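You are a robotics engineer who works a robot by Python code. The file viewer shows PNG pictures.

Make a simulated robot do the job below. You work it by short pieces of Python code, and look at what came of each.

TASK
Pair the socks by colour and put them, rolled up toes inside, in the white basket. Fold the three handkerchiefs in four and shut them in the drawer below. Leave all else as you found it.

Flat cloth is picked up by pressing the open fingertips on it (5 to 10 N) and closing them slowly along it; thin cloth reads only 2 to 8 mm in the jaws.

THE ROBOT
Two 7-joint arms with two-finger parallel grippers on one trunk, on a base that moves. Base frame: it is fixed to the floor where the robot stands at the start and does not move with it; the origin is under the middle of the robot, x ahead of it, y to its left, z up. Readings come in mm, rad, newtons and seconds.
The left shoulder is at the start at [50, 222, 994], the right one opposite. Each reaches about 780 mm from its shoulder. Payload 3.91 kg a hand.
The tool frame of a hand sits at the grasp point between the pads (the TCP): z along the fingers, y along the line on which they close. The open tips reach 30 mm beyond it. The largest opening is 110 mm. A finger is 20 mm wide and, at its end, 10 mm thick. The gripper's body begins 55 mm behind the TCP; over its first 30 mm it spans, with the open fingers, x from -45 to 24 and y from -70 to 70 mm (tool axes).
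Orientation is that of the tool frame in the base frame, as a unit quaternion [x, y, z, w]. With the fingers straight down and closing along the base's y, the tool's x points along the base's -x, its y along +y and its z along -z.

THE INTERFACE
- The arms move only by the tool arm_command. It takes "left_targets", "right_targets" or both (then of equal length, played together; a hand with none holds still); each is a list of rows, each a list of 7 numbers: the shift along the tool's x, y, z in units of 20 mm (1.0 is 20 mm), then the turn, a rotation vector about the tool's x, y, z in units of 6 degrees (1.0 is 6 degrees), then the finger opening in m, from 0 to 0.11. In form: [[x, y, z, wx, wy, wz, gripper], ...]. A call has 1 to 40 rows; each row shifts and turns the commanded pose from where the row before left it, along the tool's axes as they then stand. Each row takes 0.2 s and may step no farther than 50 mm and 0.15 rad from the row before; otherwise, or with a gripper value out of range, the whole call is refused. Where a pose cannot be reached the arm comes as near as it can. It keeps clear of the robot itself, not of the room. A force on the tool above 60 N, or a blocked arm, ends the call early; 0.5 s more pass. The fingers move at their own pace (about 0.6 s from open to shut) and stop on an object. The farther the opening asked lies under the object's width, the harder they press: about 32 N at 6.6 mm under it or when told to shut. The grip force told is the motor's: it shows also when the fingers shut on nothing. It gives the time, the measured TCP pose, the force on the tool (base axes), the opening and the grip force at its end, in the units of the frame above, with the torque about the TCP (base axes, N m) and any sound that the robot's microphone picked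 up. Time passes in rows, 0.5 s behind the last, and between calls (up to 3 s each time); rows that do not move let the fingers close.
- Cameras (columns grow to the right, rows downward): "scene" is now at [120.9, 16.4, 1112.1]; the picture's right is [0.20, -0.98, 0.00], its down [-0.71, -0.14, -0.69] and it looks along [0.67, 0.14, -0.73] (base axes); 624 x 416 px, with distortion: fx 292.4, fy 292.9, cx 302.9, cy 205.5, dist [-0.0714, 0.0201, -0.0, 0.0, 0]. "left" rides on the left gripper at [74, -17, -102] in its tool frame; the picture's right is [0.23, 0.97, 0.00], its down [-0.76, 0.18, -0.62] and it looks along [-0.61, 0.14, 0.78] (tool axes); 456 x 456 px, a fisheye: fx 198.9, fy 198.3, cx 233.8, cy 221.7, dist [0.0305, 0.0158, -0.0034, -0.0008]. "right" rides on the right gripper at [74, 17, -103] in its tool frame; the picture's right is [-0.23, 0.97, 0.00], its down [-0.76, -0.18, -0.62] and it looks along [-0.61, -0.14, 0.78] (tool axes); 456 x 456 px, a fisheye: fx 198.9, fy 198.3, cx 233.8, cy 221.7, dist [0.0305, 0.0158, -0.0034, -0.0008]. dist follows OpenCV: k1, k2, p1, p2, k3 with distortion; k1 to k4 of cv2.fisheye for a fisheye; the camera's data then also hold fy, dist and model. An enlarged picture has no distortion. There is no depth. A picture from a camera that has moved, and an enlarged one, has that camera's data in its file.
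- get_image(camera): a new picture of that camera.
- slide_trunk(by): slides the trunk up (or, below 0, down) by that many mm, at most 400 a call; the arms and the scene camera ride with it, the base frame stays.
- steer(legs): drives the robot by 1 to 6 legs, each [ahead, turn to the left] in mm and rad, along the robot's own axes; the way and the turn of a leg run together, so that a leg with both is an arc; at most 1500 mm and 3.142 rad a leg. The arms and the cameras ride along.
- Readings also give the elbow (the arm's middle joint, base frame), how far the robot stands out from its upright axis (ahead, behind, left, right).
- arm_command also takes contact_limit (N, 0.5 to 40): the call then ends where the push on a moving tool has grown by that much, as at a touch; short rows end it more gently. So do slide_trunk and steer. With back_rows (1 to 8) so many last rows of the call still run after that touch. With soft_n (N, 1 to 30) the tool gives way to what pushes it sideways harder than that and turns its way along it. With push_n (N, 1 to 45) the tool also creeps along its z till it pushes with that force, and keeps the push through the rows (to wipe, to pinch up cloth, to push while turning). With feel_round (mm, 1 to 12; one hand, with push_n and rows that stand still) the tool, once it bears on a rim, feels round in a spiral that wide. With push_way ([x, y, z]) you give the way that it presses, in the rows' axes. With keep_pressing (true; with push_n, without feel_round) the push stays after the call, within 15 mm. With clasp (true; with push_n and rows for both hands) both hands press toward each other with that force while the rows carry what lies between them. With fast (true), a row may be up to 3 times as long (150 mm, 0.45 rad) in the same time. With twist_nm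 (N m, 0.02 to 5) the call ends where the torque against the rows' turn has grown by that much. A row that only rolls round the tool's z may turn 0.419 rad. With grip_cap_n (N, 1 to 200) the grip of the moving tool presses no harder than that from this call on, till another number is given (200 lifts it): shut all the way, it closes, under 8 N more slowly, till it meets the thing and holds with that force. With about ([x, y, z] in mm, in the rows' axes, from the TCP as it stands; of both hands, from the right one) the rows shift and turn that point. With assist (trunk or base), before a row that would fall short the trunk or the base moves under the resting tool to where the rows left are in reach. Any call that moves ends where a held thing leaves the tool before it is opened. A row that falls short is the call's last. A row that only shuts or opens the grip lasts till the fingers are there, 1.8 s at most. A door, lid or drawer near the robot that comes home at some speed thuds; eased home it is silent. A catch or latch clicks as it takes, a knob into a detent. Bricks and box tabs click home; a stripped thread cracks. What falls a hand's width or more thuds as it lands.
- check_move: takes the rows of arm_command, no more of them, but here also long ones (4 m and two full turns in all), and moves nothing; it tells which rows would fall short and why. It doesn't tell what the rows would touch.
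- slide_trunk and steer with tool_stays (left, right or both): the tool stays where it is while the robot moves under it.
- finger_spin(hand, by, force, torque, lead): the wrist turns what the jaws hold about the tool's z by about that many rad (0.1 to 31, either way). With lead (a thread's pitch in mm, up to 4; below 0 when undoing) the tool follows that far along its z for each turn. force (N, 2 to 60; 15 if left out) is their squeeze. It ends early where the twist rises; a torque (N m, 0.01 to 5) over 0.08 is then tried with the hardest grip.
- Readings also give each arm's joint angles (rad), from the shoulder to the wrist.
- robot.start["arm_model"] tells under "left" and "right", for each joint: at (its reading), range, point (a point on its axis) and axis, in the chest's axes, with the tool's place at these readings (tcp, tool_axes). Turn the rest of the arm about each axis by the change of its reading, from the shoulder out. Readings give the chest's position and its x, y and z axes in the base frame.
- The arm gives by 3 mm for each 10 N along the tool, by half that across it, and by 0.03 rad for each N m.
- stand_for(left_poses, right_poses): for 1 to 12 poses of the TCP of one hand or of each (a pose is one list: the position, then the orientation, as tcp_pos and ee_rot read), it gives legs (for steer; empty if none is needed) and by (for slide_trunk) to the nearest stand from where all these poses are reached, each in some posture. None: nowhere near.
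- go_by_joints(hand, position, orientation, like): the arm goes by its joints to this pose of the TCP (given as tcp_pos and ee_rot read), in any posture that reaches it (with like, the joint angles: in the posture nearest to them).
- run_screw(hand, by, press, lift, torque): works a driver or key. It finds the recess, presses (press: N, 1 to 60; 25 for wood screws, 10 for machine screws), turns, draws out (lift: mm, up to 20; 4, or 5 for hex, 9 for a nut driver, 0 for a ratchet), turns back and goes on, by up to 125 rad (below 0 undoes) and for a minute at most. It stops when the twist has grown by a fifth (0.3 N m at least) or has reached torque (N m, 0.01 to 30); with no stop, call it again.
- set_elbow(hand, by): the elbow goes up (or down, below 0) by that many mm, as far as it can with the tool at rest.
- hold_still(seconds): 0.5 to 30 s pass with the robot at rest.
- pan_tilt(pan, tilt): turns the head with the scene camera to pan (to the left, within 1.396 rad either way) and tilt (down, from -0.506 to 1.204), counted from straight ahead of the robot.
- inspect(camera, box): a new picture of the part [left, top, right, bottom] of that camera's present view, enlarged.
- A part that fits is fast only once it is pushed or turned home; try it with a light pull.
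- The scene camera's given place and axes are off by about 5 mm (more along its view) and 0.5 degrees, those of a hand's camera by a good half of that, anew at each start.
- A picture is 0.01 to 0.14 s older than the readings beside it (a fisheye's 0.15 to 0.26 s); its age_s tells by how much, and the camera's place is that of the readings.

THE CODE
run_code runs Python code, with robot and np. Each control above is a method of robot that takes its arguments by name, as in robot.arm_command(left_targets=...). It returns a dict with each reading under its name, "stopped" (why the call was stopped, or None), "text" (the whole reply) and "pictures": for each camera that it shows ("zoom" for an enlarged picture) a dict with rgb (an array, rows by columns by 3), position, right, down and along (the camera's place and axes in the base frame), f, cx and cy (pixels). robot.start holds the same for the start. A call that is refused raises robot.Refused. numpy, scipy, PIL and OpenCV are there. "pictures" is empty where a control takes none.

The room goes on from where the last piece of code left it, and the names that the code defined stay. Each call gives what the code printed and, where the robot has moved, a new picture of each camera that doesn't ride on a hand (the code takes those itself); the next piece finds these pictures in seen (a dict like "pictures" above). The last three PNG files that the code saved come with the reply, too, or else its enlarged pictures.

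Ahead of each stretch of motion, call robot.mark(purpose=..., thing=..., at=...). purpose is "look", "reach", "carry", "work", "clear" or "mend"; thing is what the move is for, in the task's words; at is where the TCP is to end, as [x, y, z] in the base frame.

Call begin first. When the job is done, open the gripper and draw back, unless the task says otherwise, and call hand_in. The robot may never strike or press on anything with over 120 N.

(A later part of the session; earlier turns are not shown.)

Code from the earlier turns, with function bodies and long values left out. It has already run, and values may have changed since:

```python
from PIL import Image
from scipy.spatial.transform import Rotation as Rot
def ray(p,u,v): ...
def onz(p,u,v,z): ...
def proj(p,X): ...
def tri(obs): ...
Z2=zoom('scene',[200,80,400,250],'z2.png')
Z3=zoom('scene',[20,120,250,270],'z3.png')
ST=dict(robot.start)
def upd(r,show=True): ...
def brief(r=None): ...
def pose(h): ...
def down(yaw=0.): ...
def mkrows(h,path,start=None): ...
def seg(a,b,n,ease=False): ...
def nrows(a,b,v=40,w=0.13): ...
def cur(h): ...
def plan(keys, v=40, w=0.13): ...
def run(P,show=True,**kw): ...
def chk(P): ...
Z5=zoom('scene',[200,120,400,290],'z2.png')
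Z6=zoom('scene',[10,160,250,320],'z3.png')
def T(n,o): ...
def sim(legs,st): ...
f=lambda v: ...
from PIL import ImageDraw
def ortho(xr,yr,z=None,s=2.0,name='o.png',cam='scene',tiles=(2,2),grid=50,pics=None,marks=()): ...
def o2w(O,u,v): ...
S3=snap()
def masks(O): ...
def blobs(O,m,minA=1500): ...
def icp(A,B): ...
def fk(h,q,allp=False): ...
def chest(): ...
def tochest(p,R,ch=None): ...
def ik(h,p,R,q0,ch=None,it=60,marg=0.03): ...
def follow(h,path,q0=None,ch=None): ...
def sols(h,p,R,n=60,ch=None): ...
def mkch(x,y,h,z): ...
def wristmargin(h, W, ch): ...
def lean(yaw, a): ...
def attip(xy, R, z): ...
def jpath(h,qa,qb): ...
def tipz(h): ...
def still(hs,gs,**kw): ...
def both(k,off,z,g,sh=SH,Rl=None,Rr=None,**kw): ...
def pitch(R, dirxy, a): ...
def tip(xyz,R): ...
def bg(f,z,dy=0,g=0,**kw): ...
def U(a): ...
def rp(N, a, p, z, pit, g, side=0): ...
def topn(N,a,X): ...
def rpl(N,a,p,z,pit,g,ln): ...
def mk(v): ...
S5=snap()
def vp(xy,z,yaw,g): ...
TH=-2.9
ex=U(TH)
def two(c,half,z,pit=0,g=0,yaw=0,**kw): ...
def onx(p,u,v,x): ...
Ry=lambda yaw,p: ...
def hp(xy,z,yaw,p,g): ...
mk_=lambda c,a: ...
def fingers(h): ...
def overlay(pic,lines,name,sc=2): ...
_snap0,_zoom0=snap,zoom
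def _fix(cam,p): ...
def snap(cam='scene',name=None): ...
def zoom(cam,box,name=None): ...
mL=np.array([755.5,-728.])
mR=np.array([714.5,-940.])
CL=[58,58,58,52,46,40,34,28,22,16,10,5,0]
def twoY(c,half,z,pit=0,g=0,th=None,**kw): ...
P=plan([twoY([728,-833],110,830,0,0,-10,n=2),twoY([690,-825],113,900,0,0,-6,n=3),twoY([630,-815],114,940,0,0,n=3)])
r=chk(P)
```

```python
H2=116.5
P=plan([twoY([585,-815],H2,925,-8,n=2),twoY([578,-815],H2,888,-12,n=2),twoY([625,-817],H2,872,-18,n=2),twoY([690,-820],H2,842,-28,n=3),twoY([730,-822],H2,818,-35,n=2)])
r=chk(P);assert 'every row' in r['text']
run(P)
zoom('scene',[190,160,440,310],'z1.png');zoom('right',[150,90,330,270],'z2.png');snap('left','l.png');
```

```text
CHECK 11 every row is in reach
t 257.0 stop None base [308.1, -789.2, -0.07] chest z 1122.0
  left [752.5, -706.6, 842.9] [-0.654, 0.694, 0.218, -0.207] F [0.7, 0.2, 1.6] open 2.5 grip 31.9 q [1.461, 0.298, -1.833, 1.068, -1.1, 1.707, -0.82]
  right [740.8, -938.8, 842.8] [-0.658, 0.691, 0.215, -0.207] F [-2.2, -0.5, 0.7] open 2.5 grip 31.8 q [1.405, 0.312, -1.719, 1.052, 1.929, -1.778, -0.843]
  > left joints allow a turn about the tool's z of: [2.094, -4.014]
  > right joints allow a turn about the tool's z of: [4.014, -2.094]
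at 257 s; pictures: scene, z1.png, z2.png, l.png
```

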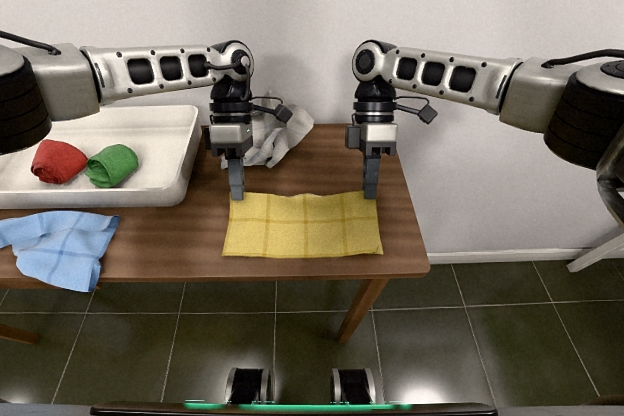

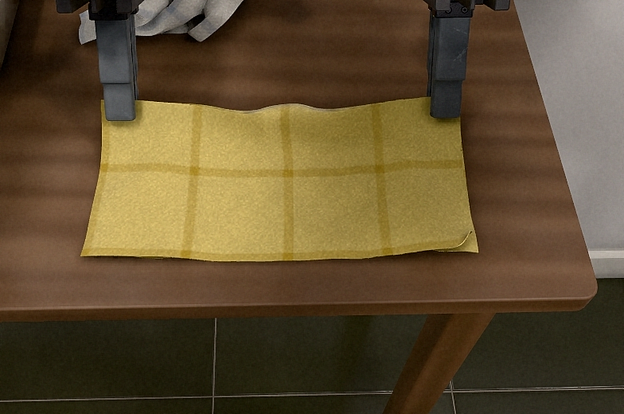

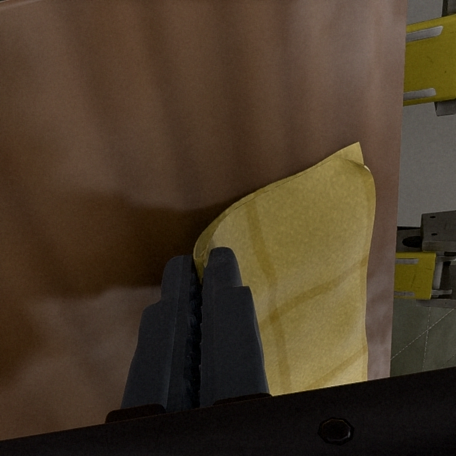

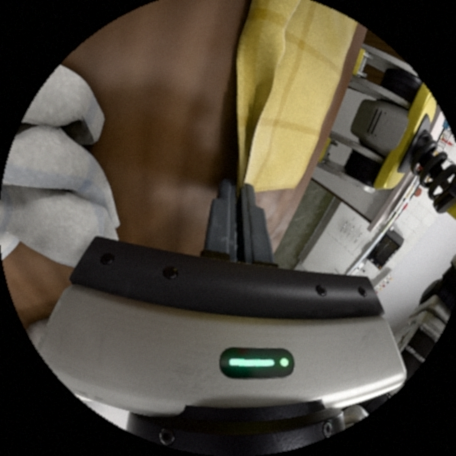

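```python
robot.mark(purpose='clear',thing='yellow handkerchief',at=[745,-938,900])
P=plan([twoY([734,-822],H2,813,-35,8,n=1),twoY([738,-822],H2,815,-35,22,n=2),twoY([756,-823],H2,842,-30,26,n=2),twoY([752,-823],H2+5,880,-15,30,n=2)])
run(P)
O=ortho((580,820),(-1000,-660),z=804,s=3,tiles=(1,2),name='z1.png',grid=20)
T('handle L',[(Z2,124,367),(Z5,143,371),(S3,383,314)])
T('handle R',[(Z2,251,335),(Z5,257,337),(S3,452,314)])
T('handle L root',[(Z2,118,349),(Z5,138,350),(S3,383,299)])
T('drawer BR',[(Z2,425,301),(Z5,415,291),(S5,101,289)])
T('drawer BL',[(Z6,352,350),(Z3,289,378),(S3,264,301)])
Image.fromarray(Z5['rgb']).resize((1248,828),Image.LANCZOS).save('z2.png')
```

```text
t 258.9 stop None base [308.1, -789.1, -0.07] chest z 1123.1
  left [766.6, -701.6, 909.0] [-0.685, 0.717, 0.094, -0.087] F [-0.3, 0.2, -1.0] open 30.5 grip 0.1 q [1.676, 0.468, -1.827, 1.457, -1.241, 1.522, -0.607]
  right [754.8, -945.0, 909.2] [-0.682, 0.72, 0.095, -0.087] F [-0.5, 0.8, -0.2] open 30.5 grip 0.1 q [1.597, 0.492, -1.709, 1.438, 1.819, -1.602, -0.653]
  > left joints allow a turn about the tool's z of: [2.443, -3.84]
  > right joints allow a turn about the tool's z of: [3.84, -2.269]
handle L [615. -87. 733.] [array([-2.7,  1.1]), array([-0.5,  1.4]), array([ 2. , -0.8])]
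handle R [ 607. -203.  735.] [array([-1.5,  0.6]), array([-0.4,  1.3]), array([ 1.5, -0.6])]
handle L root [638. -89. 737.] [array([-1.4, -0.8]), array([-0.2,  2.2]), array([ 1. , -0.6])]
drawer BR [ 636. -417.  690.] [array([-0.1, -0.1]), array([0.8, 0.8]), array([-0.2, -0.6])]
drawer BL [657. 119. 696.] [array([0.1, 1.9]), array([-3.6, -0.3]), array([ 1.4, -0.6])]
at 259 s; pictures: scene, z1.png, z2.png
```

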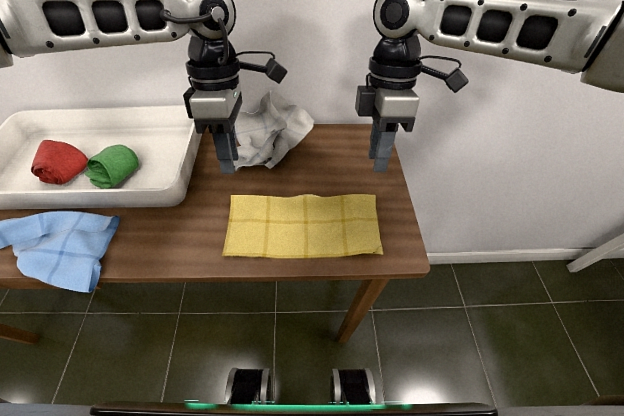

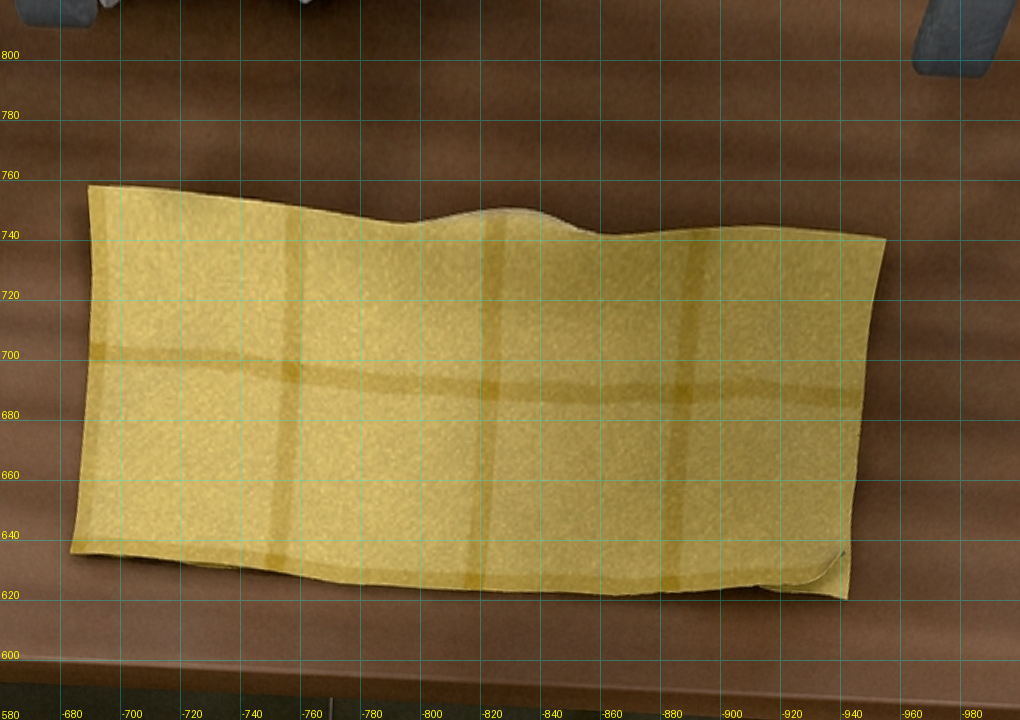

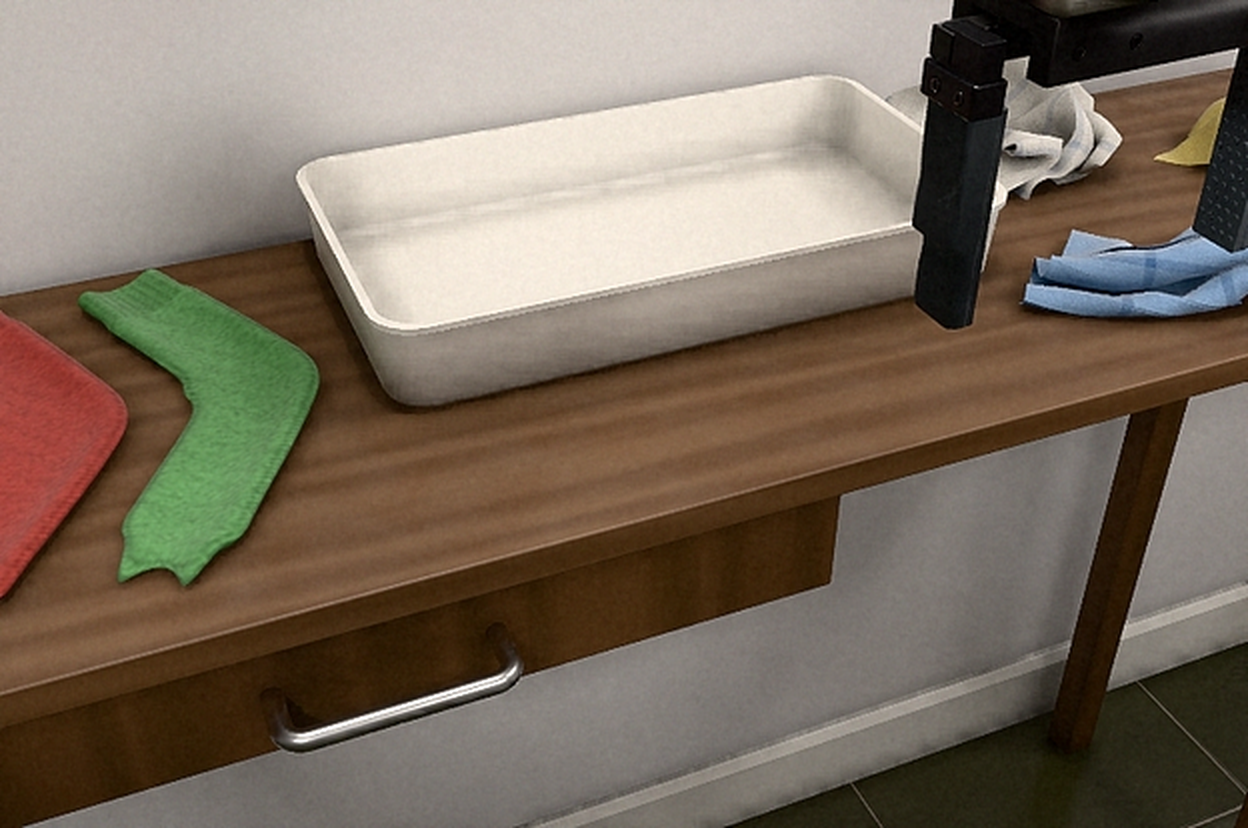

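```python
def hY(xyz,pit,g,th=None):
    th=TH if th is None else th
    R=pitch(down(th+90),U(th),pit);return (tip(xyz,R),R,g)
HB=np.array([609,-168,734.])
Rh=hY(HB,50,30)[1];zh=Rh.apply([0,0,1])
robot.mark(purpose='reach',thing='drawer',at=list(map(float,hY(HB+14*zh,50,30)[0])))
keys=[dict(left=hY([690,-620,905],0,30),n=3),dict(left=hY([590,-380,880],25,30),n=7),dict(left=hY(HB-50*zh+[0,-15,10],46,30),n=6),dict(left=hY(HB-40*zh,50,30),n=1)]
P=plan(keys+[dict(left=hY(HB+14*zh,50,30),n=2),dict(left=hY(HB+14*zh-220*np.r_[ex,0],50,30),n=6)])
r=chk(P)
print([(q.round(2),round(a,1)) for q,a,b in follow('left',P['left'])[::4]])
if 'every row' in r['text']:
    run(plan(keys))
    LB=snap('left','l.png');Zl=zoom('left',[150,100,350,290],'z1.png')
```

```text
CHECK 25 left hand would fall short: row 22, 23, 24, 25 (row 22: joint 2, 7 at its end (1 is at the shoulder); short by 7.0 mm and 0.0 rad; another posture of the arm reaches the last pose; with assist the robot looks for a place from which the rows are in reach)
[(array([ 1.73,  0.62, -1.85,  1.71, -1.31,  1.46, -0.51]), np.float64(0.0)), (array([ 1.88,  1.27, -1.94,  2.35, -1.67,  1.4 , -0.47]), np.float64(0.1)), (array([ 1.84,  2.11, -1.92,  2.48, -1.89,  1.27, -1.14]), np.float64(3.7)), (array([ 1.88,  2.46, -2.05,  2.09, -1.71,  0.86, -1.93]), np.float64(0.0)), (array([ 2.26,  2.48, -2.2 ,  1.43, -1.26,  0.86, -2.78]), np.float64(0.0)), (array([ 2.25,  2.51, -2.25,  1.32, -1.13,  0.85, -2.97]), np.float64(0.0)), (array([ 2.01,  2.54, -2.12,  1.26, -1.04,  1.02, -2.97]), np.float64(49.1))]
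at 259 s; pictures: scene
```

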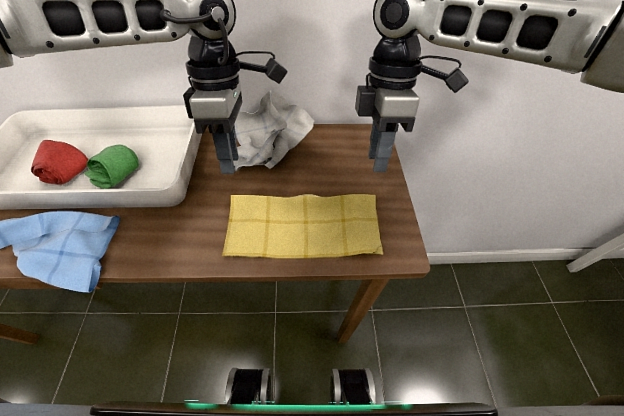

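```python
def hY2(xyz,pit,g,side=0,flip=False):
    R=pitch(down(TH+(270 if flip else 90)),ex,pit)*Rot.from_euler('y',-side,degrees=True);return (tip(xyz,R),R,g)
for pit,side,flip,yy in[(35,0,0,-185),(35,15,0,-185),(35,-15,0,-185),(35,0,1,-185),(45,0,1,-185),(35,20,1,-185),(35,-20,1,-185)]:
    HB=np.array([608,yy,734.]);f=lambda X,pp=pit:hY2(X,pp,24,side,flip);zh=f(HB)[1].apply([0,0,1])
    k0=[dict(left=(np.array([690,-620,935.]),down(150 if flip else 87),30),n=3),dict(left=(np.array([590,-400,910.]),down(230 if flip else 87),30),n=7)]
    P=plan(k0+[dict(left=f(HB-50*zh+[0,-15,10]),n=6),dict(left=f(HB+14*zh),n=3),dict(left=f(HB+14*zh-210*np.r_[ex,0]),n=7)])
    print(pit,side,flip,end=' ');chk(P)
HB=np.array([608,-185,734.]);a=hY2(HB,35,0);zh=a[1].apply([0,0,1])
for d in(0,210):
    a=hY2(HB+14*zh-d*np.r_[ex,0],35,0)
    print(d);[print(s) for s in sols('left',a[0],a[1],40)[:14:2]]
```

```text
35 0 0 CHECK 26 every row is in reach
35 15 0 CHECK 26 every row is in reach
35 -15 0 CHECK 26 every row is in reach
35 0 1 CHECK 26 every row is in reach
45 0 1 CHECK 26 every row is in reach
35 20 1 CHECK 26 every row is in reach
35 -20 1 CHECK 26 every row is in reach
0
(0.76, array([-0.27,  1.78, -1.07,  1.46, -2.11, -0.45, -0.86]), array([ 414., -277., 1164.]))
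(0.71, array([-0.37,  0.53,  1.  ,  1.46,  1.08, -1.29,  0.65]), array([ 304., -399.,  888.]))
(0.66, array([-0.49,  1.81, -0.92,  1.46,  1.15,  0.51,  2.22]), array([ 430., -280., 1166.]))
(0.61, array([ 0.01,  1.76, -1.27,  1.46, -2.25, -0.4 , -0.78]), array([ 399., -275., 1159.]))
(0.6, array([ 0.04,  1.76, -1.3 ,  1.46, -2.27, -0.4 , -0.77]), array([ 397., -274., 1159.]))
(0.51, array([-0.13,  0.42,  1.17,  1.46,  0.83, -1.5 ,  0.5 ]), array([ 355., -431.,  860.]))
(0.49, array([ 0.42,  1.75, -1.6 ,  1.46,  0.67,  0.35,  2.52]), array([ 379., -273., 1152.]))
210
(0.67, array([ 2.24,  1.42,  1.9 ,  1.44, -1.62, -1.18, -1.27]), array([ 417., -275., 1134.]))
(0.51, array([ 0.1 ,  1.73, -2.06,  1.44,  1.34,  1.03,  1.9 ]), array([ 381., -273., 1153.]))
(0.42, array([-0.74,  1.71, -1.37,  1.44, -1.65, -1.16, -1.26]), array([ 411., -274., 1137.]))
(0.39, array([-0.77,  0.33,  1.35,  1.44,  1.4 , -1.38,  0.25]), array([ 193., -443.,  921.]))
(0.34, array([2.63, 1.43, 1.58, 1.44, 1.45, 1.13, 1.88]), array([ 404., -273., 1142.]))
(0.29, array([ 2.68,  1.43,  1.54,  1.44, -1.7 , -1.12, -1.26]), array([ 402., -273., 1143.]))
(0.21, array([-0.94,  1.72, -1.21,  1.44,  1.53,  1.19,  1.88]), array([ 418., -275., 1133.]))
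at 259 s; pictures: scene
```

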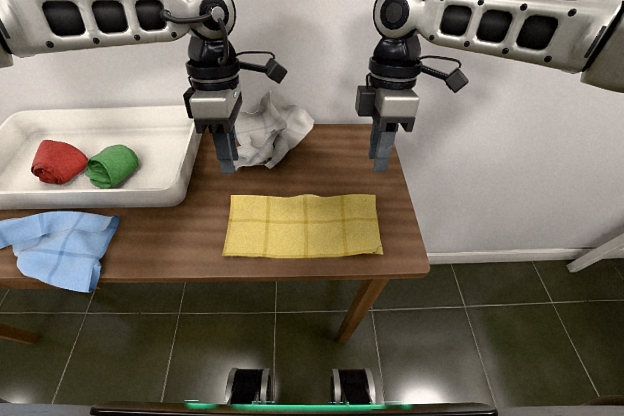

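```python
HB=np.array([608,-180,734.]);zh=hY(HB,35,24)[1].apply([0,0,1])
robot.mark(purpose='reach',thing='drawer',at=list(map(float,hY(HB+14*zh,35,24)[0])))
P=plan([dict(left=hY([690,-620,905],0,30),n=3),dict(left=hY([590,-380,880],20,28),n=7),dict(left=hY(HB-62*zh+[0,-20,8],33,24),n=5),dict(left=hY(HB-40*zh,35,24),n=2)])
r=chk(P);assert 'every row' in r['text']
run(P);print(ST['left_elbow'])
LB=snap('left','l.png');Zl=zoom('left',[130,60,350,280])
bar=[[611+(y+147)*0.05,y,734] for y in(-90,-205)]
overlay(Zl,fingers('left')+[bar],'z1.png')
```

```text
CHECK 17 every row is in reach
t 262.7 stop None base [308.1, -789.2, -0.07] chest z 1121.3
  left [565.5, -178.8, 791.4] [-0.659, 0.69, -0.216, 0.205] F [-3.2, -1.8, -1.7] open 24.5 grip 0.2 q [2.035, 2.304, -2.199, 1.578, -1.459, 0.833, -2.349]
  right [754.8, -945.4, 909.1] [-0.682, 0.72, 0.097, -0.089] F [-1.5, -0.1, -0.9] open 30.5 grip 0.1 q [1.599, 0.492, -1.707, 1.435, 1.824, -1.609, -0.654]
  > left joints allow a turn about the tool's z of: [0.524, -6.283]
[226.0, -327.0, 1027.0]
at 263 s; pictures: scene, l.png, z1.png
```

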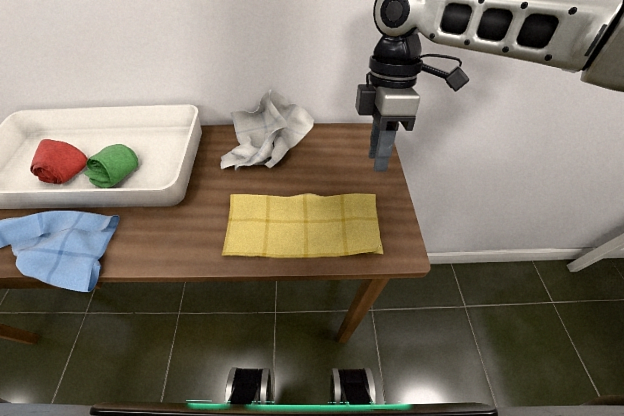

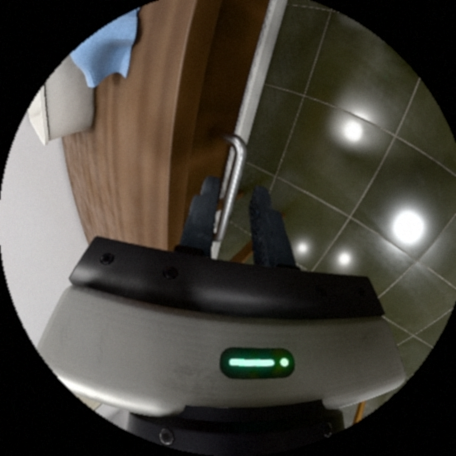

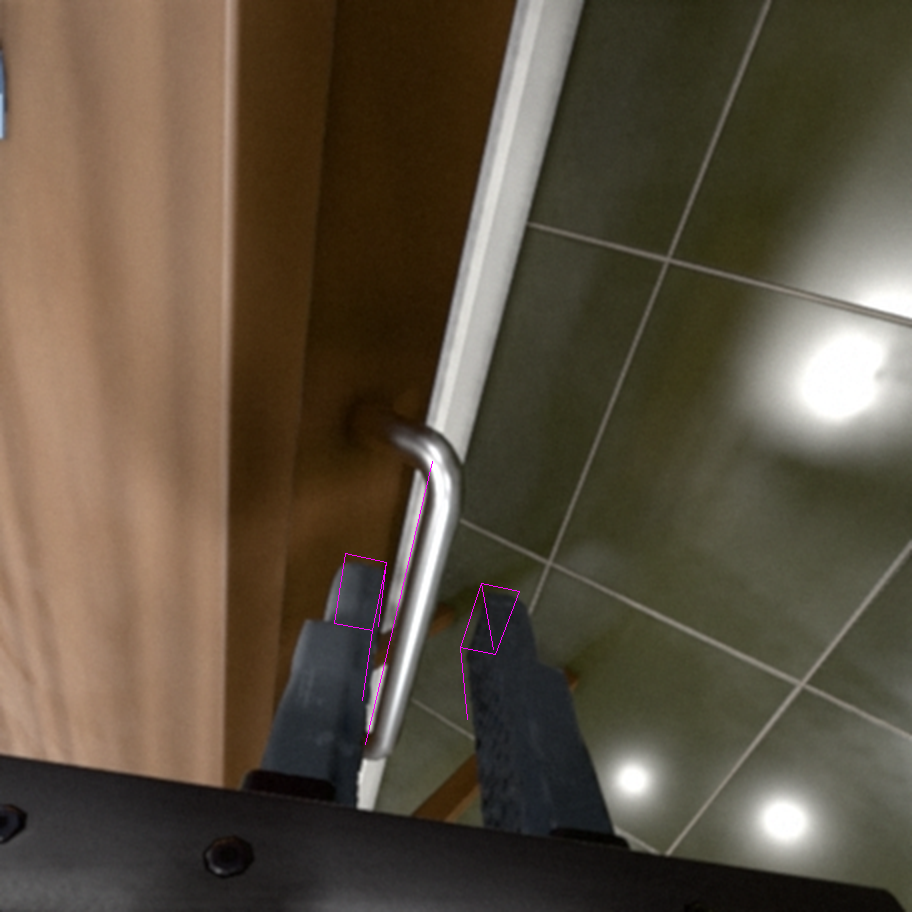

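```python
yh=hY(HB,35,24)[1].apply([0,1,0]);print(yh)
HB1=HB+5*yh*np.sign(-yh[0])+[0,6,0]
Zl1=Zl
run(plan([dict(left=hY(HB1-12*zh,35,24),n=2)]))
Zl=zoom('left',[130,60,350,280])
overlay(Zl,fingers('left')+[bar],'z1.png')
```

```text
[-0.818103    0.04144331 -0.57357644]
t 263.4 stop None base [308.1, -789.1, -0.07] chest z 1121.9
  left [580.2, -173.3, 765.9] [-0.658, 0.69, -0.22, 0.208] F [-2.8, -1.4, -1.4] open 24.5 grip 0.0 q [2.147, 2.271, -2.316, 1.478, -1.456, 0.796, -2.4]
  right [754.8, -945.1, 908.9] [-0.682, 0.72, 0.097, -0.089] F [-1.4, 0.1, -1.3] open 30.5 grip 0.0 q [1.597, 0.492, -1.709, 1.435, 1.822, -1.607, -0.656]
  > left joints allow a turn about the tool's z of: [0.524, -6.283]
at 263 s; pictures: scene, z1.png
```

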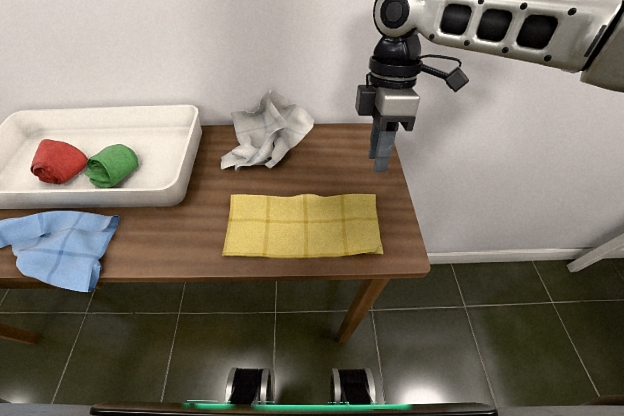

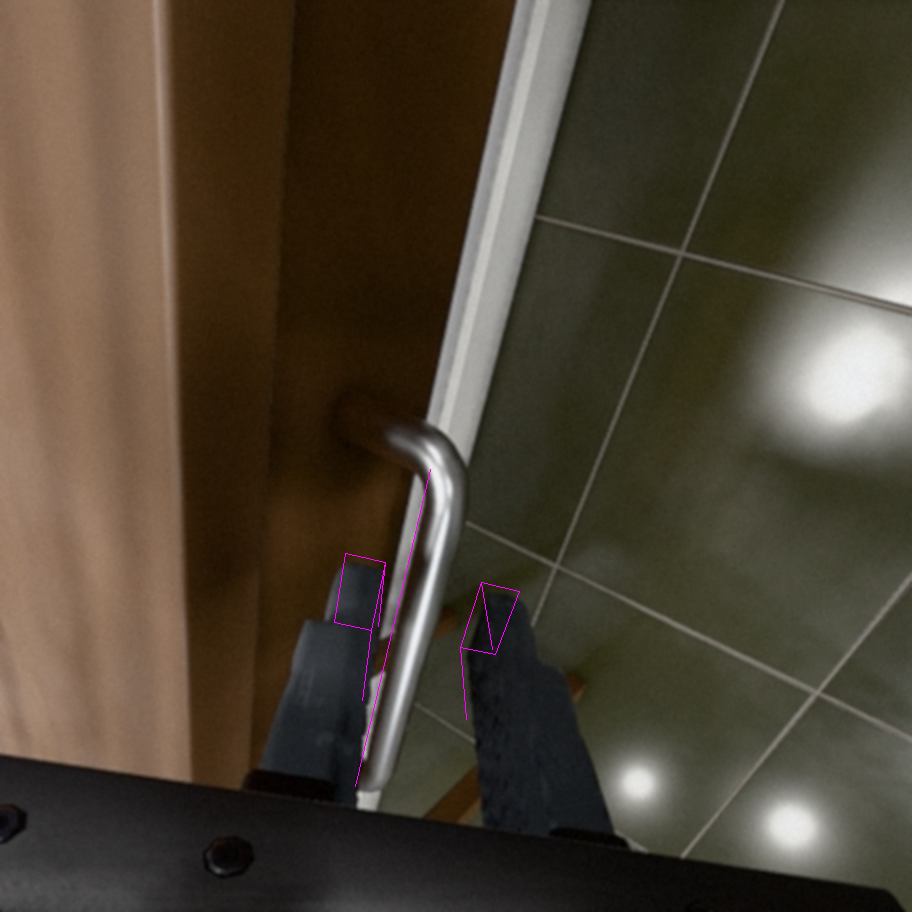

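```python
T('far end',[(Zl1,188,376),(Zl,187,392.5)])
T('bend',[(Zl1,219,226),(Zl,220,226)])
T('far end+S3',[(Zl1,188,376),(Zl,187,392.5),(S3,383,314)])
T('bend+S3',[(Zl1,219,226),(Zl,220,226),(S3,451,314)])
run(plan([dict(left=hY(HB1+14*zh,35,24),n=3)]),contact_limit=8)
Zl=zoom('left',[160,130,320,280]);overlay(Zl,fingers('left'),'z1.png')
```

```text
far end [635. -40. 686.] [array([0.7, 0.2]), array([-0.8, -0.2])]
bend [ 597. -213.  750.] [array([ 0.8, -1.5]), array([-0.9,  1.9])]
far end+S3 [613. -84. 726.] [array([ 0. , -2.5]), array([-2.9,  1.2]), array([-0.2,  1.5])]
bend+S3 [ 611. -205.  724.] [array([ 2.3, -0. ]), array([1.5, 3.1]), array([ 0.4, -1.5])]
t 264.8 stop None base [308.1, -789.1, -0.07] chest z 1121.9
  left [595.0, -173.4, 744.1] [-0.655, 0.694, -0.217, 0.205] F [-3.1, -0.9, -0.8] open 24.5 grip 0.1 q [2.234, 2.227, -2.433, 1.401, -1.447, 0.757, -2.423]
  right [754.8, -945.2, 909.0] [-0.682, 0.72, 0.097, -0.089] F [-1.4, 0.1, -1.4] open 30.5 grip 0.1 q [1.597, 0.492, -1.709, 1.435, 1.822, -1.607, -0.656]
  > left joints allow a turn about the tool's z of: [0.524, -6.283]
at 265 s; pictures: scene, z1.png
```

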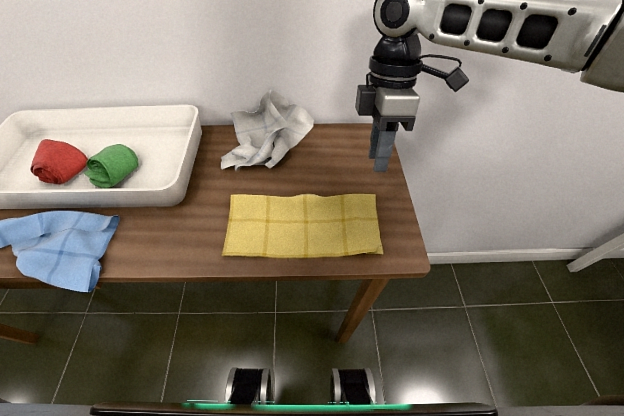

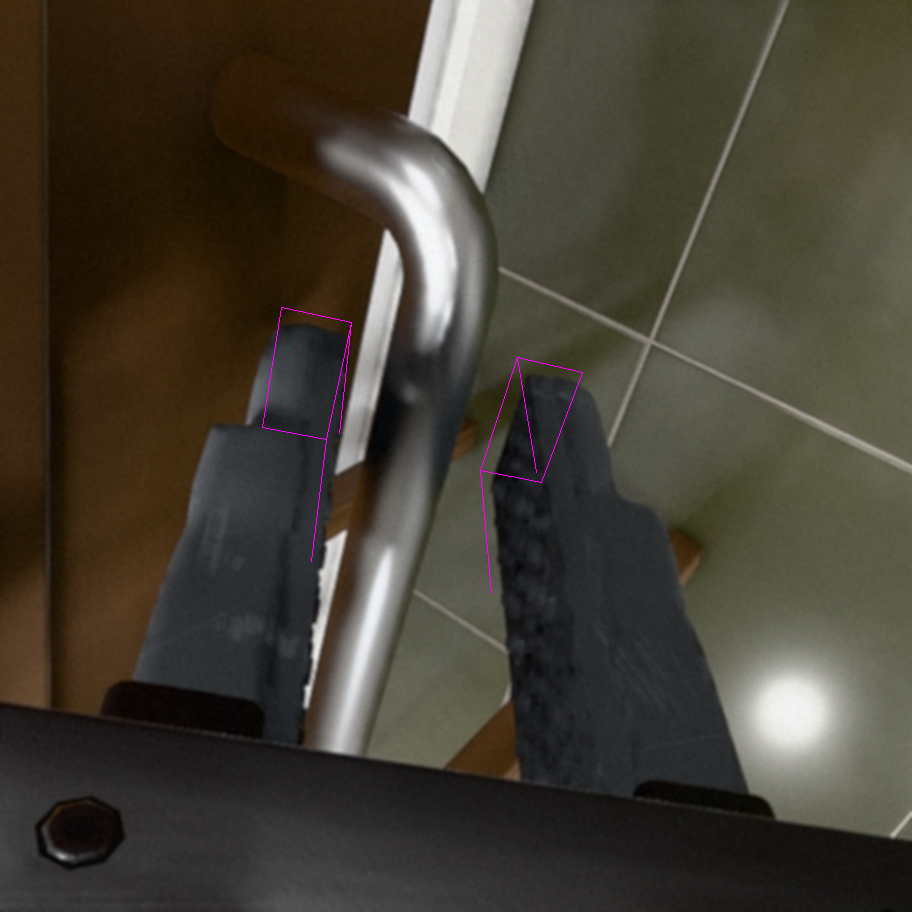

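```python
G0=HB1+22*zh
run(plan([dict(left=hY(G0,35,24),n=2)]),contact_limit=8,show=False)
r=still(['left'],[12,0,0],grip_cap_n=200)
robot.mark(purpose='work',thing='drawer',at=list(map(float,hY(G0-210*np.r_[ex,0],35,0)[0])))
p0,R0_=pose('left')
run(dict(left=[(p0-np.r_[ex,0]*d,R0_,0) for d in(5,12,22,35)]),contact_limit=35)
snap('left','l.png');
```

```text
t 266.8 stop None base [308.1, -789.1, -0.07] chest z 1121.9
  left [600.9, -173.8, 738.9] [-0.659, 0.687, -0.221, 0.21] F [2.4, -0.6, -1.2] open 11.8 grip 32.3 q [2.262, 2.224, -2.464, 1.386, -1.445, 0.731, -2.416]
  right [754.9, -945.3, 908.9] [-0.682, 0.72, 0.097, -0.089] F [-1.5, 0.1, -1.4] open 30.5 grip 0.1 q [1.597, 0.492, -1.709, 1.435, 1.822, -1.607, -0.656]
  > left joints allow a turn about the tool's z of: [0.524, -6.283]
tipz [np.float64(714.5)]
t 268.6 stop None base [308.1, -789.2, -0.07] chest z 1122.7
  left [568.9, -172.4, 738.9] [-0.659, 0.686, -0.221, 0.212] F [6.7, -2.7, -1.8] open 11.8 grip 32.0 q [2.201, 2.307, -2.384, 1.419, -1.435, 0.759, -2.487]
  right [755.1, -945.2, 908.7] [-0.682, 0.72, 0.097, -0.089] F [-1.4, -0.3, -1.1] open 30.5 grip 0.1 q [1.595, 0.49, -1.709, 1.435, 1.822, -1.607, -0.656]
  > left joints allow a turn about the tool's z of: [0.524, -6.283]
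at 269 s; pictures: scene, l.png
```

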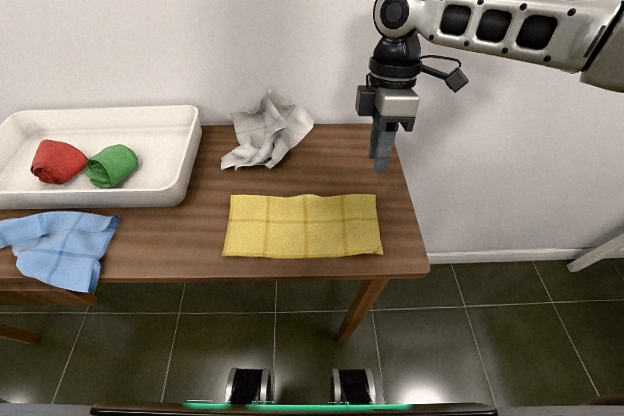

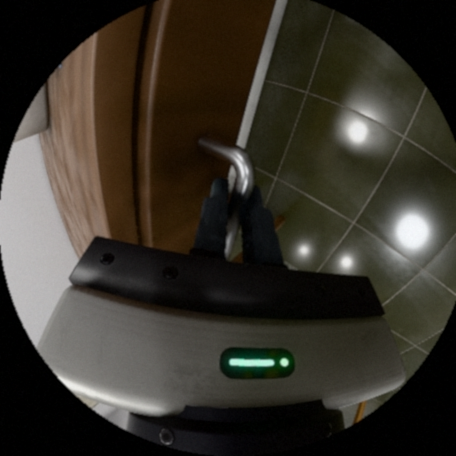

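```python
p1,R1_=pose('left');e3=np.r_[ex,0]
chk(dict(left=[(p1-e3*d,R1_,0) for d in np.arange(20,181,20)]))
run(dict(left=[(p1-e3*d,R1_,0) for d in(15,35,55,75,95,110)]),soft_n=10,show=False);brief()
p2,R2_=pose('left')
run(dict(left=[(p2-e3*d,R2_,0) for d in(17,34,51,68)]),contact_limit=14)
print('travel',(p0-pose('left')[0])@e3)
snap('left','l.png');
```

```text
CHECK 9 left hand would fall short: row 9 (row 9: joint 2, 7 at its end (1 is at the shoulder); short by 7.0 mm and 0.0 rad; another posture of the arm reaches the last pose; with assist the robot looks for a place from which the rows are in reach)
t 270.2 stop None base [308.1, -789.2, -0.07] chest z 1122.7
  left [459.1, -167.4, 739.0] [-0.658, 0.687, -0.223, 0.213] F [7.2, -7.1, -3.7] open 11.8 grip 32.3 q [2.044, 2.524, -2.211, 1.429, -1.292, 0.867, -2.784]
  right [755.0, -945.5, 908.9] [-0.682, 0.72, 0.097, -0.089] F [-1.5, -0.1, -1.1] open 30.5 grip 0.1 q [1.595, 0.49, -1.709, 1.435, 1.822, -1.607, -0.656]
  > left joints allow a turn about the tool's z of: [0.175, -6.283]
t 273.0 stop None base [308.1, -789.2, -0.07] chest z 1121.3
  left [397.2, -164.6, 739.1] [-0.66, 0.687, -0.222, 0.208] F [7.9, -8.0, -4.6] open 11.8 grip 32.2 q [1.892, 2.559, -2.217, 1.379, -1.061, 0.862, -3.004]
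  right [755.2, -945.4, 908.9] [-0.682, 0.72, 0.097, -0.089] F [-0.7, 0.1, -0.6] open 30.5 grip 0.1 q [1.599, 0.492, -1.707, 1.435, 1.824, -1.609, -0.654]
  > left hand out of reach, approached as far as the arm can: row 4 (row 4: joint 2, 7 at its end (1 is at the shoulder); short by 6.0 mm and 0.0 rad)
  > left joints allow a turn about the tool's z of: [0.0, -6.283]
travel 203.90458810712448
at 273 s; pictures: scene, l.png
```

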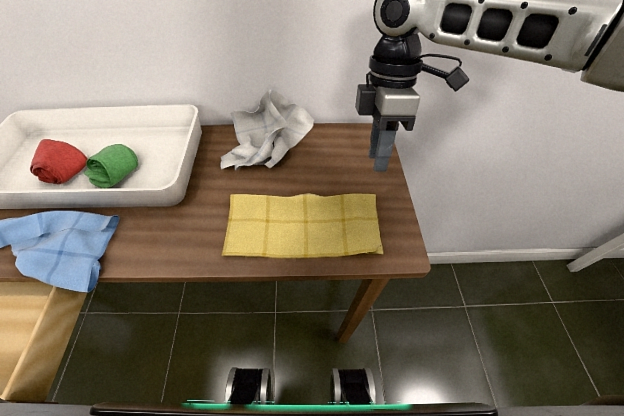

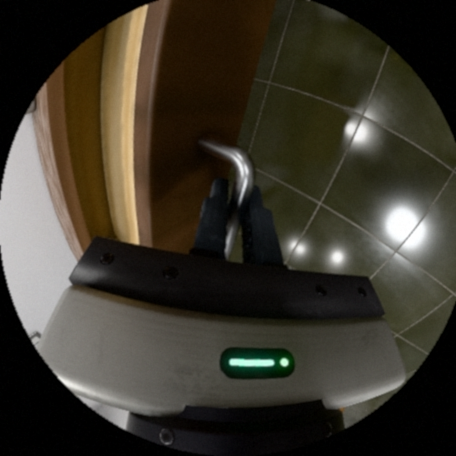

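```python
p,R=pose('left');tp=p+R.apply([0,0,30]);print(tp)
robot.mark(purpose='clear',thing='drawer',at=[500,-260,900])
P=plan([dict(left=hY(tp+[0,-1,0],35,22),n=2),dict(left=hY(tp+[-9,-1,15],30,22),n=2),dict(left=hY(tp+[-12,-15,70],18,30),n=2),dict(left=hY([470,-230,860],5,50),n=3),dict(left=vp([520,-260],885,70,58),n=3)])
r=chk(P)
if 'every row' in r['text']:
    run(P)
    LD=snap('left','l.png')
    O=ortho((400,700),(-460,160),z=775,s=1.6,pics=[LD],name='z1.png',grid=50)
    ZD=zoom('scene',[0,270,110,410],'z2.png')
```

```text
[ 414.56292854 -165.51393307  714.65223039]
CHECK 12 every row is in reach
t 276.3 stop None base [308.1, -789.1, -0.07] chest z 1122.2
  left [515.5, -258.8, 914.1] [-0.571, 0.821, 0.008, -0.004] F [-1.6, -1.1, 0.2] open 57.8 grip 0.0 q [0.967, 2.213, -1.375, 2.033, -1.386, 1.166, -2.039]
  right [754.6, -945.2, 909.2] [-0.682, 0.72, 0.097, -0.089] F [-1.2, -1.6, -0.1] open 30.5 grip 0.1 q [1.597, 0.49, -1.709, 1.435, 1.822, -1.607, -0.656]
  > left joints allow a turn about the tool's z of: [0.873, -5.934]
at 276 s; pictures: scene, l.png, z1.png, z2.png
```

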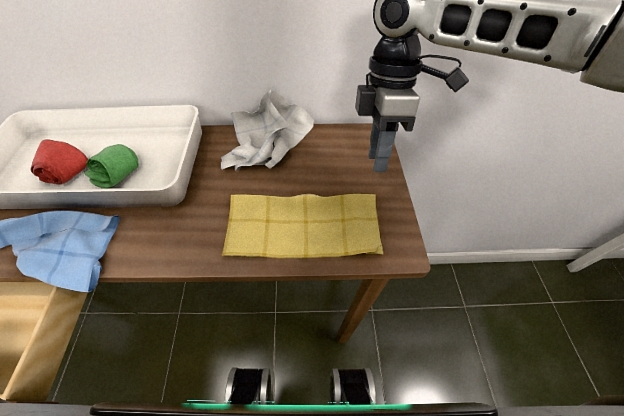

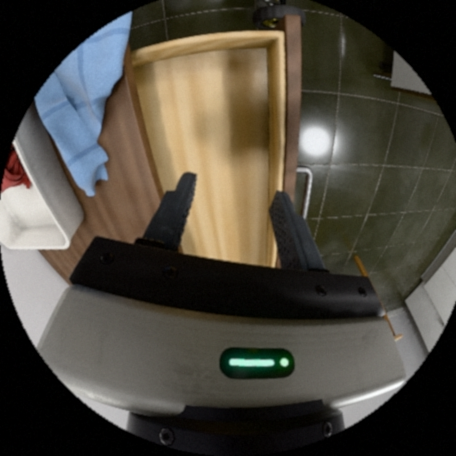

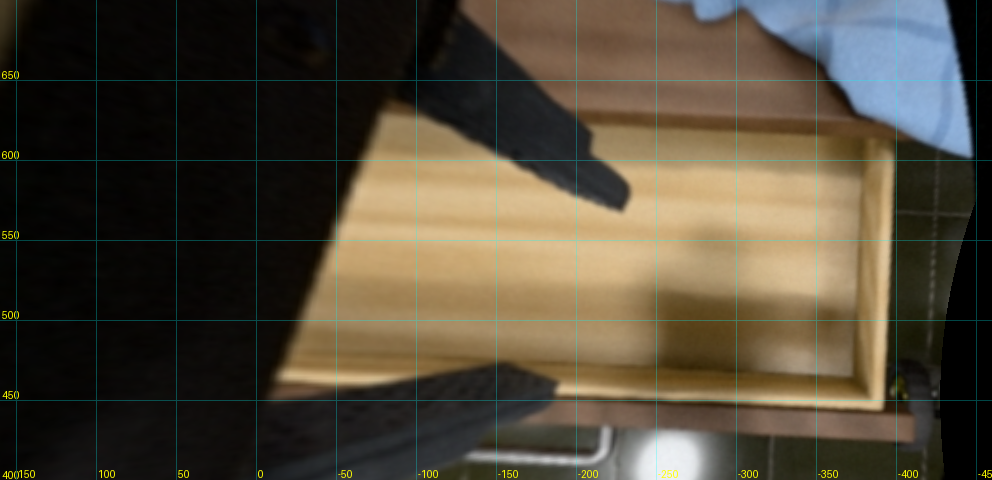

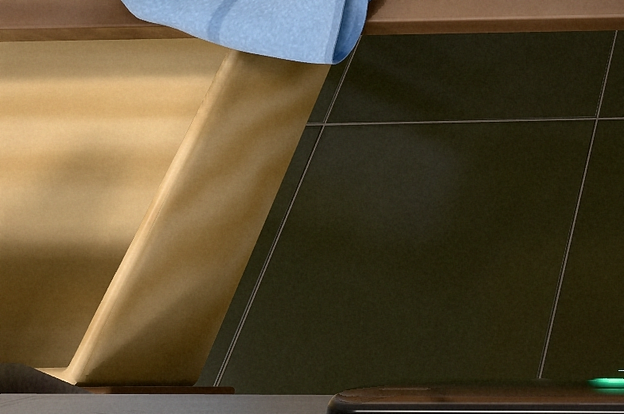

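```python
cY=np.array([687,-818.])
robot.mark(purpose='reach',thing='yellow handkerchief',at=[687,-818,832])
P=plan([dict(left=vp([600,-480],900,45,62),right=vp([765,-990],895,80,50),n=6),dict(left=vp([675,-760],870,5,66),right=vp([770,-1030],905,75,58),n=8),dict(left=vp(cY,830,TH,66),n=2),dict(left=vp(cY,804,TH,66),n=2)])
r=chk(P);assert 'every row' in r['text']
run(P)
zoom('left',[110,80,360,280],'z1.png')
robot.mark(purpose='work',thing='yellow handkerchief',at=[687,-818,960])
r=still(['left'],[66,66,66,60,54,48,42,36,30,24,18,12,6,0],push_n=10)
zoom('left',[110,80,360,280],'z2.png');zoom('scene',[200,160,420,290],'z3.png');
```

```text
CHECK 18 every row is in reach
t 280.4 stop None base [308.1, -789.1, -0.07] chest z 1121.1
  left [689.9, -816.8, 835.6] [0.022, 1.0, 0.001, 0.002] F [-1.7, -1.4, -1.1] open 66.8 grip 0.0 q [1.199, 0.258, -1.468, 1.716, -1.929, 1.627, -1.689]
  right [769.5, -1029.4, 935.3] [-0.607, 0.794, -0.001, -0.001] F [0.6, 1.2, -0.1] open 58.5 grip 0.0 q [1.677, 0.77, -1.703, 1.644, 1.641, -1.508, -0.508]
  > left joints allow a turn about the tool's z of: [1.396, -4.887]
  > right joints allow a turn about the tool's z of: [3.491, -2.443]
t 288.1 stop None base [308.1, -789.1, -0.07] chest z 1121.2
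  left [690.1, -817.1, 831.4] [0.024, 1.0, -0.001, 0.005] F [-1.3, 1.5, 11.4] open 5.0 grip 4.0 q [1.194, 0.26, -1.475, 1.714, -1.941, 1.613, -1.693]
  right [769.0, -1029.4, 935.7] [-0.607, 0.794, -0.002, -0.001] F [0.6, 0.4, -1.0] open 58.5 grip 0.0 q [1.676, 0.77, -1.703, 1.644, 1.641, -1.508, -0.508]
  > left joints allow a turn about the tool's z of: [1.396, -4.887]
tipz [np.float64(801.3)]
at 288 s; pictures: scene, z1.png, z2.png, z3.png
```

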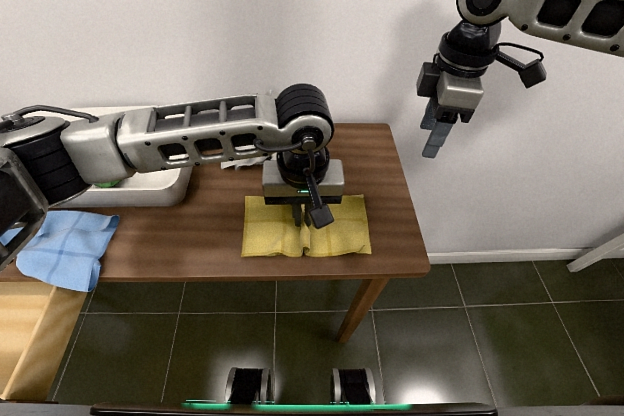

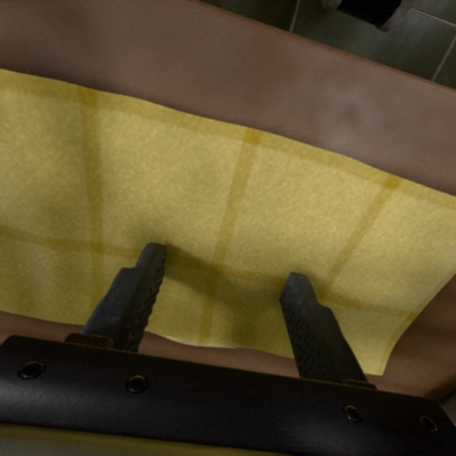

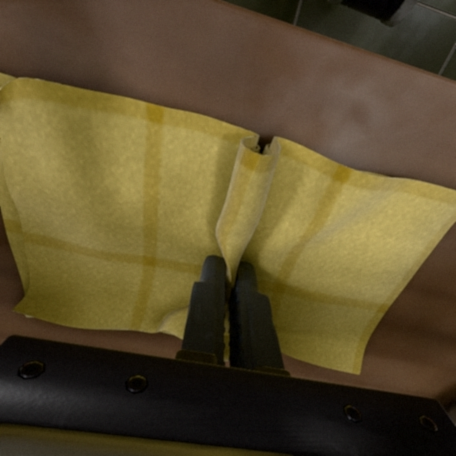

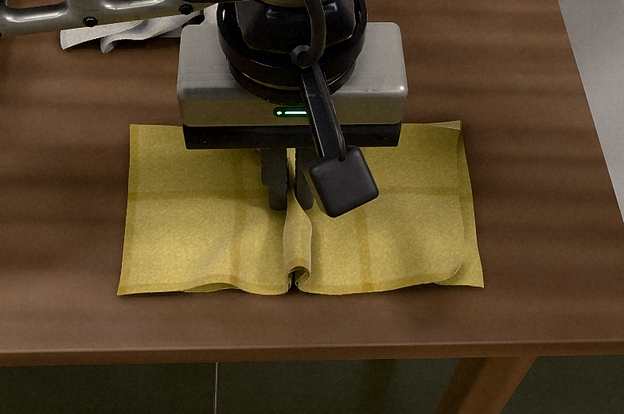

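```python
cY=pose('left')[0][:2]
run(plan([dict(left=vp(cY,803,TH,0),n=2),dict(left=vp(cY,830,TH,0),n=2),dict(left=vp(cY+[-10,0],925,TH,0),n=4)]))
zoom('left',[110,80,360,280],'z2.png');zoom('scene',[220,150,400,280],'z3.png');snap('right','r.png');
```

```text
t 290.2 stop None base [308.1, -789.1, -0.07] chest z 1120.6
  left [679.5, -816.7, 949.9] [0.024, 1.0, 0.0, -0.001] F [-1.0, 0.6, -1.9] open 2.5 grip 32.0 q [1.482, 0.264, -1.414, 1.803, -1.623, 1.721, -1.592]
  right [769.5, -1029.4, 935.1] [-0.607, 0.794, -0.001, -0.001] F [0.2, 0.6, -0.7] open 58.5 grip 0.0 q [1.677, 0.77, -1.703, 1.644, 1.641, -1.51, -0.508]
  > left joints allow a turn about the tool's z of: [1.396, -4.538]
at 291 s; pictures: scene, z2.png, z3.png, r.png
```

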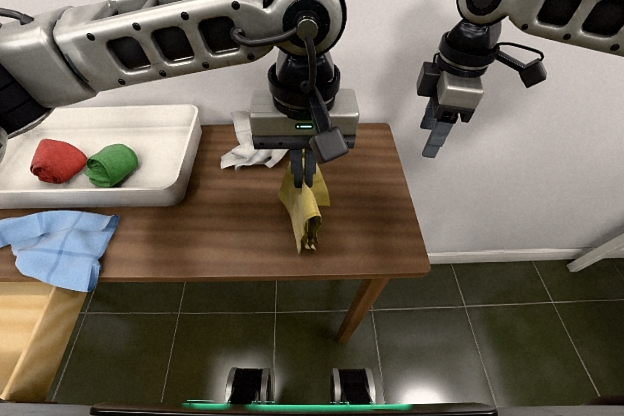

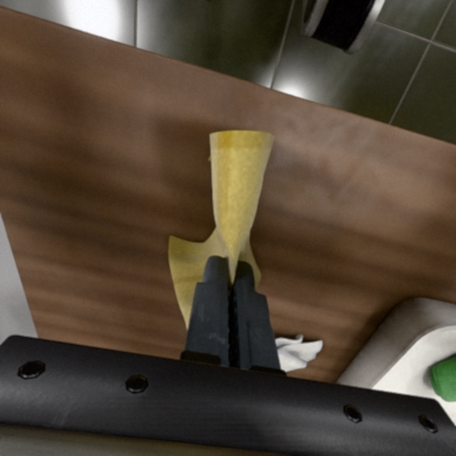

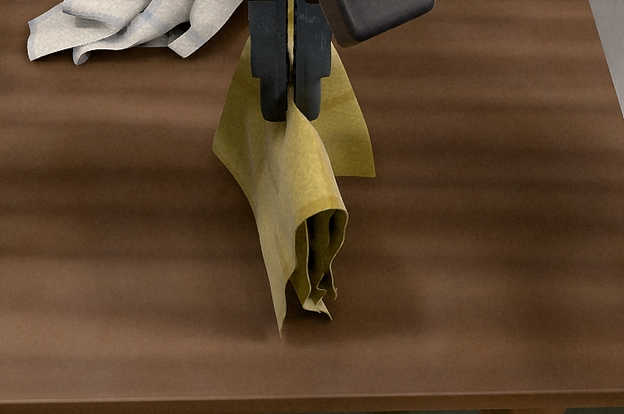

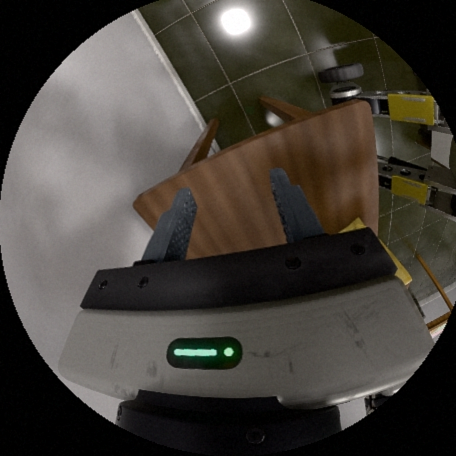

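```python
Zs=zoom('scene',[270,180,350,262],'z1.png');im=Image.open('z1.png');im.resize((1248,828),Image.LANCZOS).save('z1.png')
Zl=zoom('left',[185,115,275,215],'z2.png')
Zr=zoom('right',[325,200,425,300],'z3.png')
for x in(615,625):print([np.round(onx(Zs,*uv,x)) for uv in[(300,120),(320,330)]])
```

```text
[array([ 615., -819.,  959.]), array([ 615., -826.,  857.])]
[array([ 625., -820.,  945.]), array([ 625., -827.,  838.])]
at 292 s; pictures: z1.png, z2.png, z3.png
```

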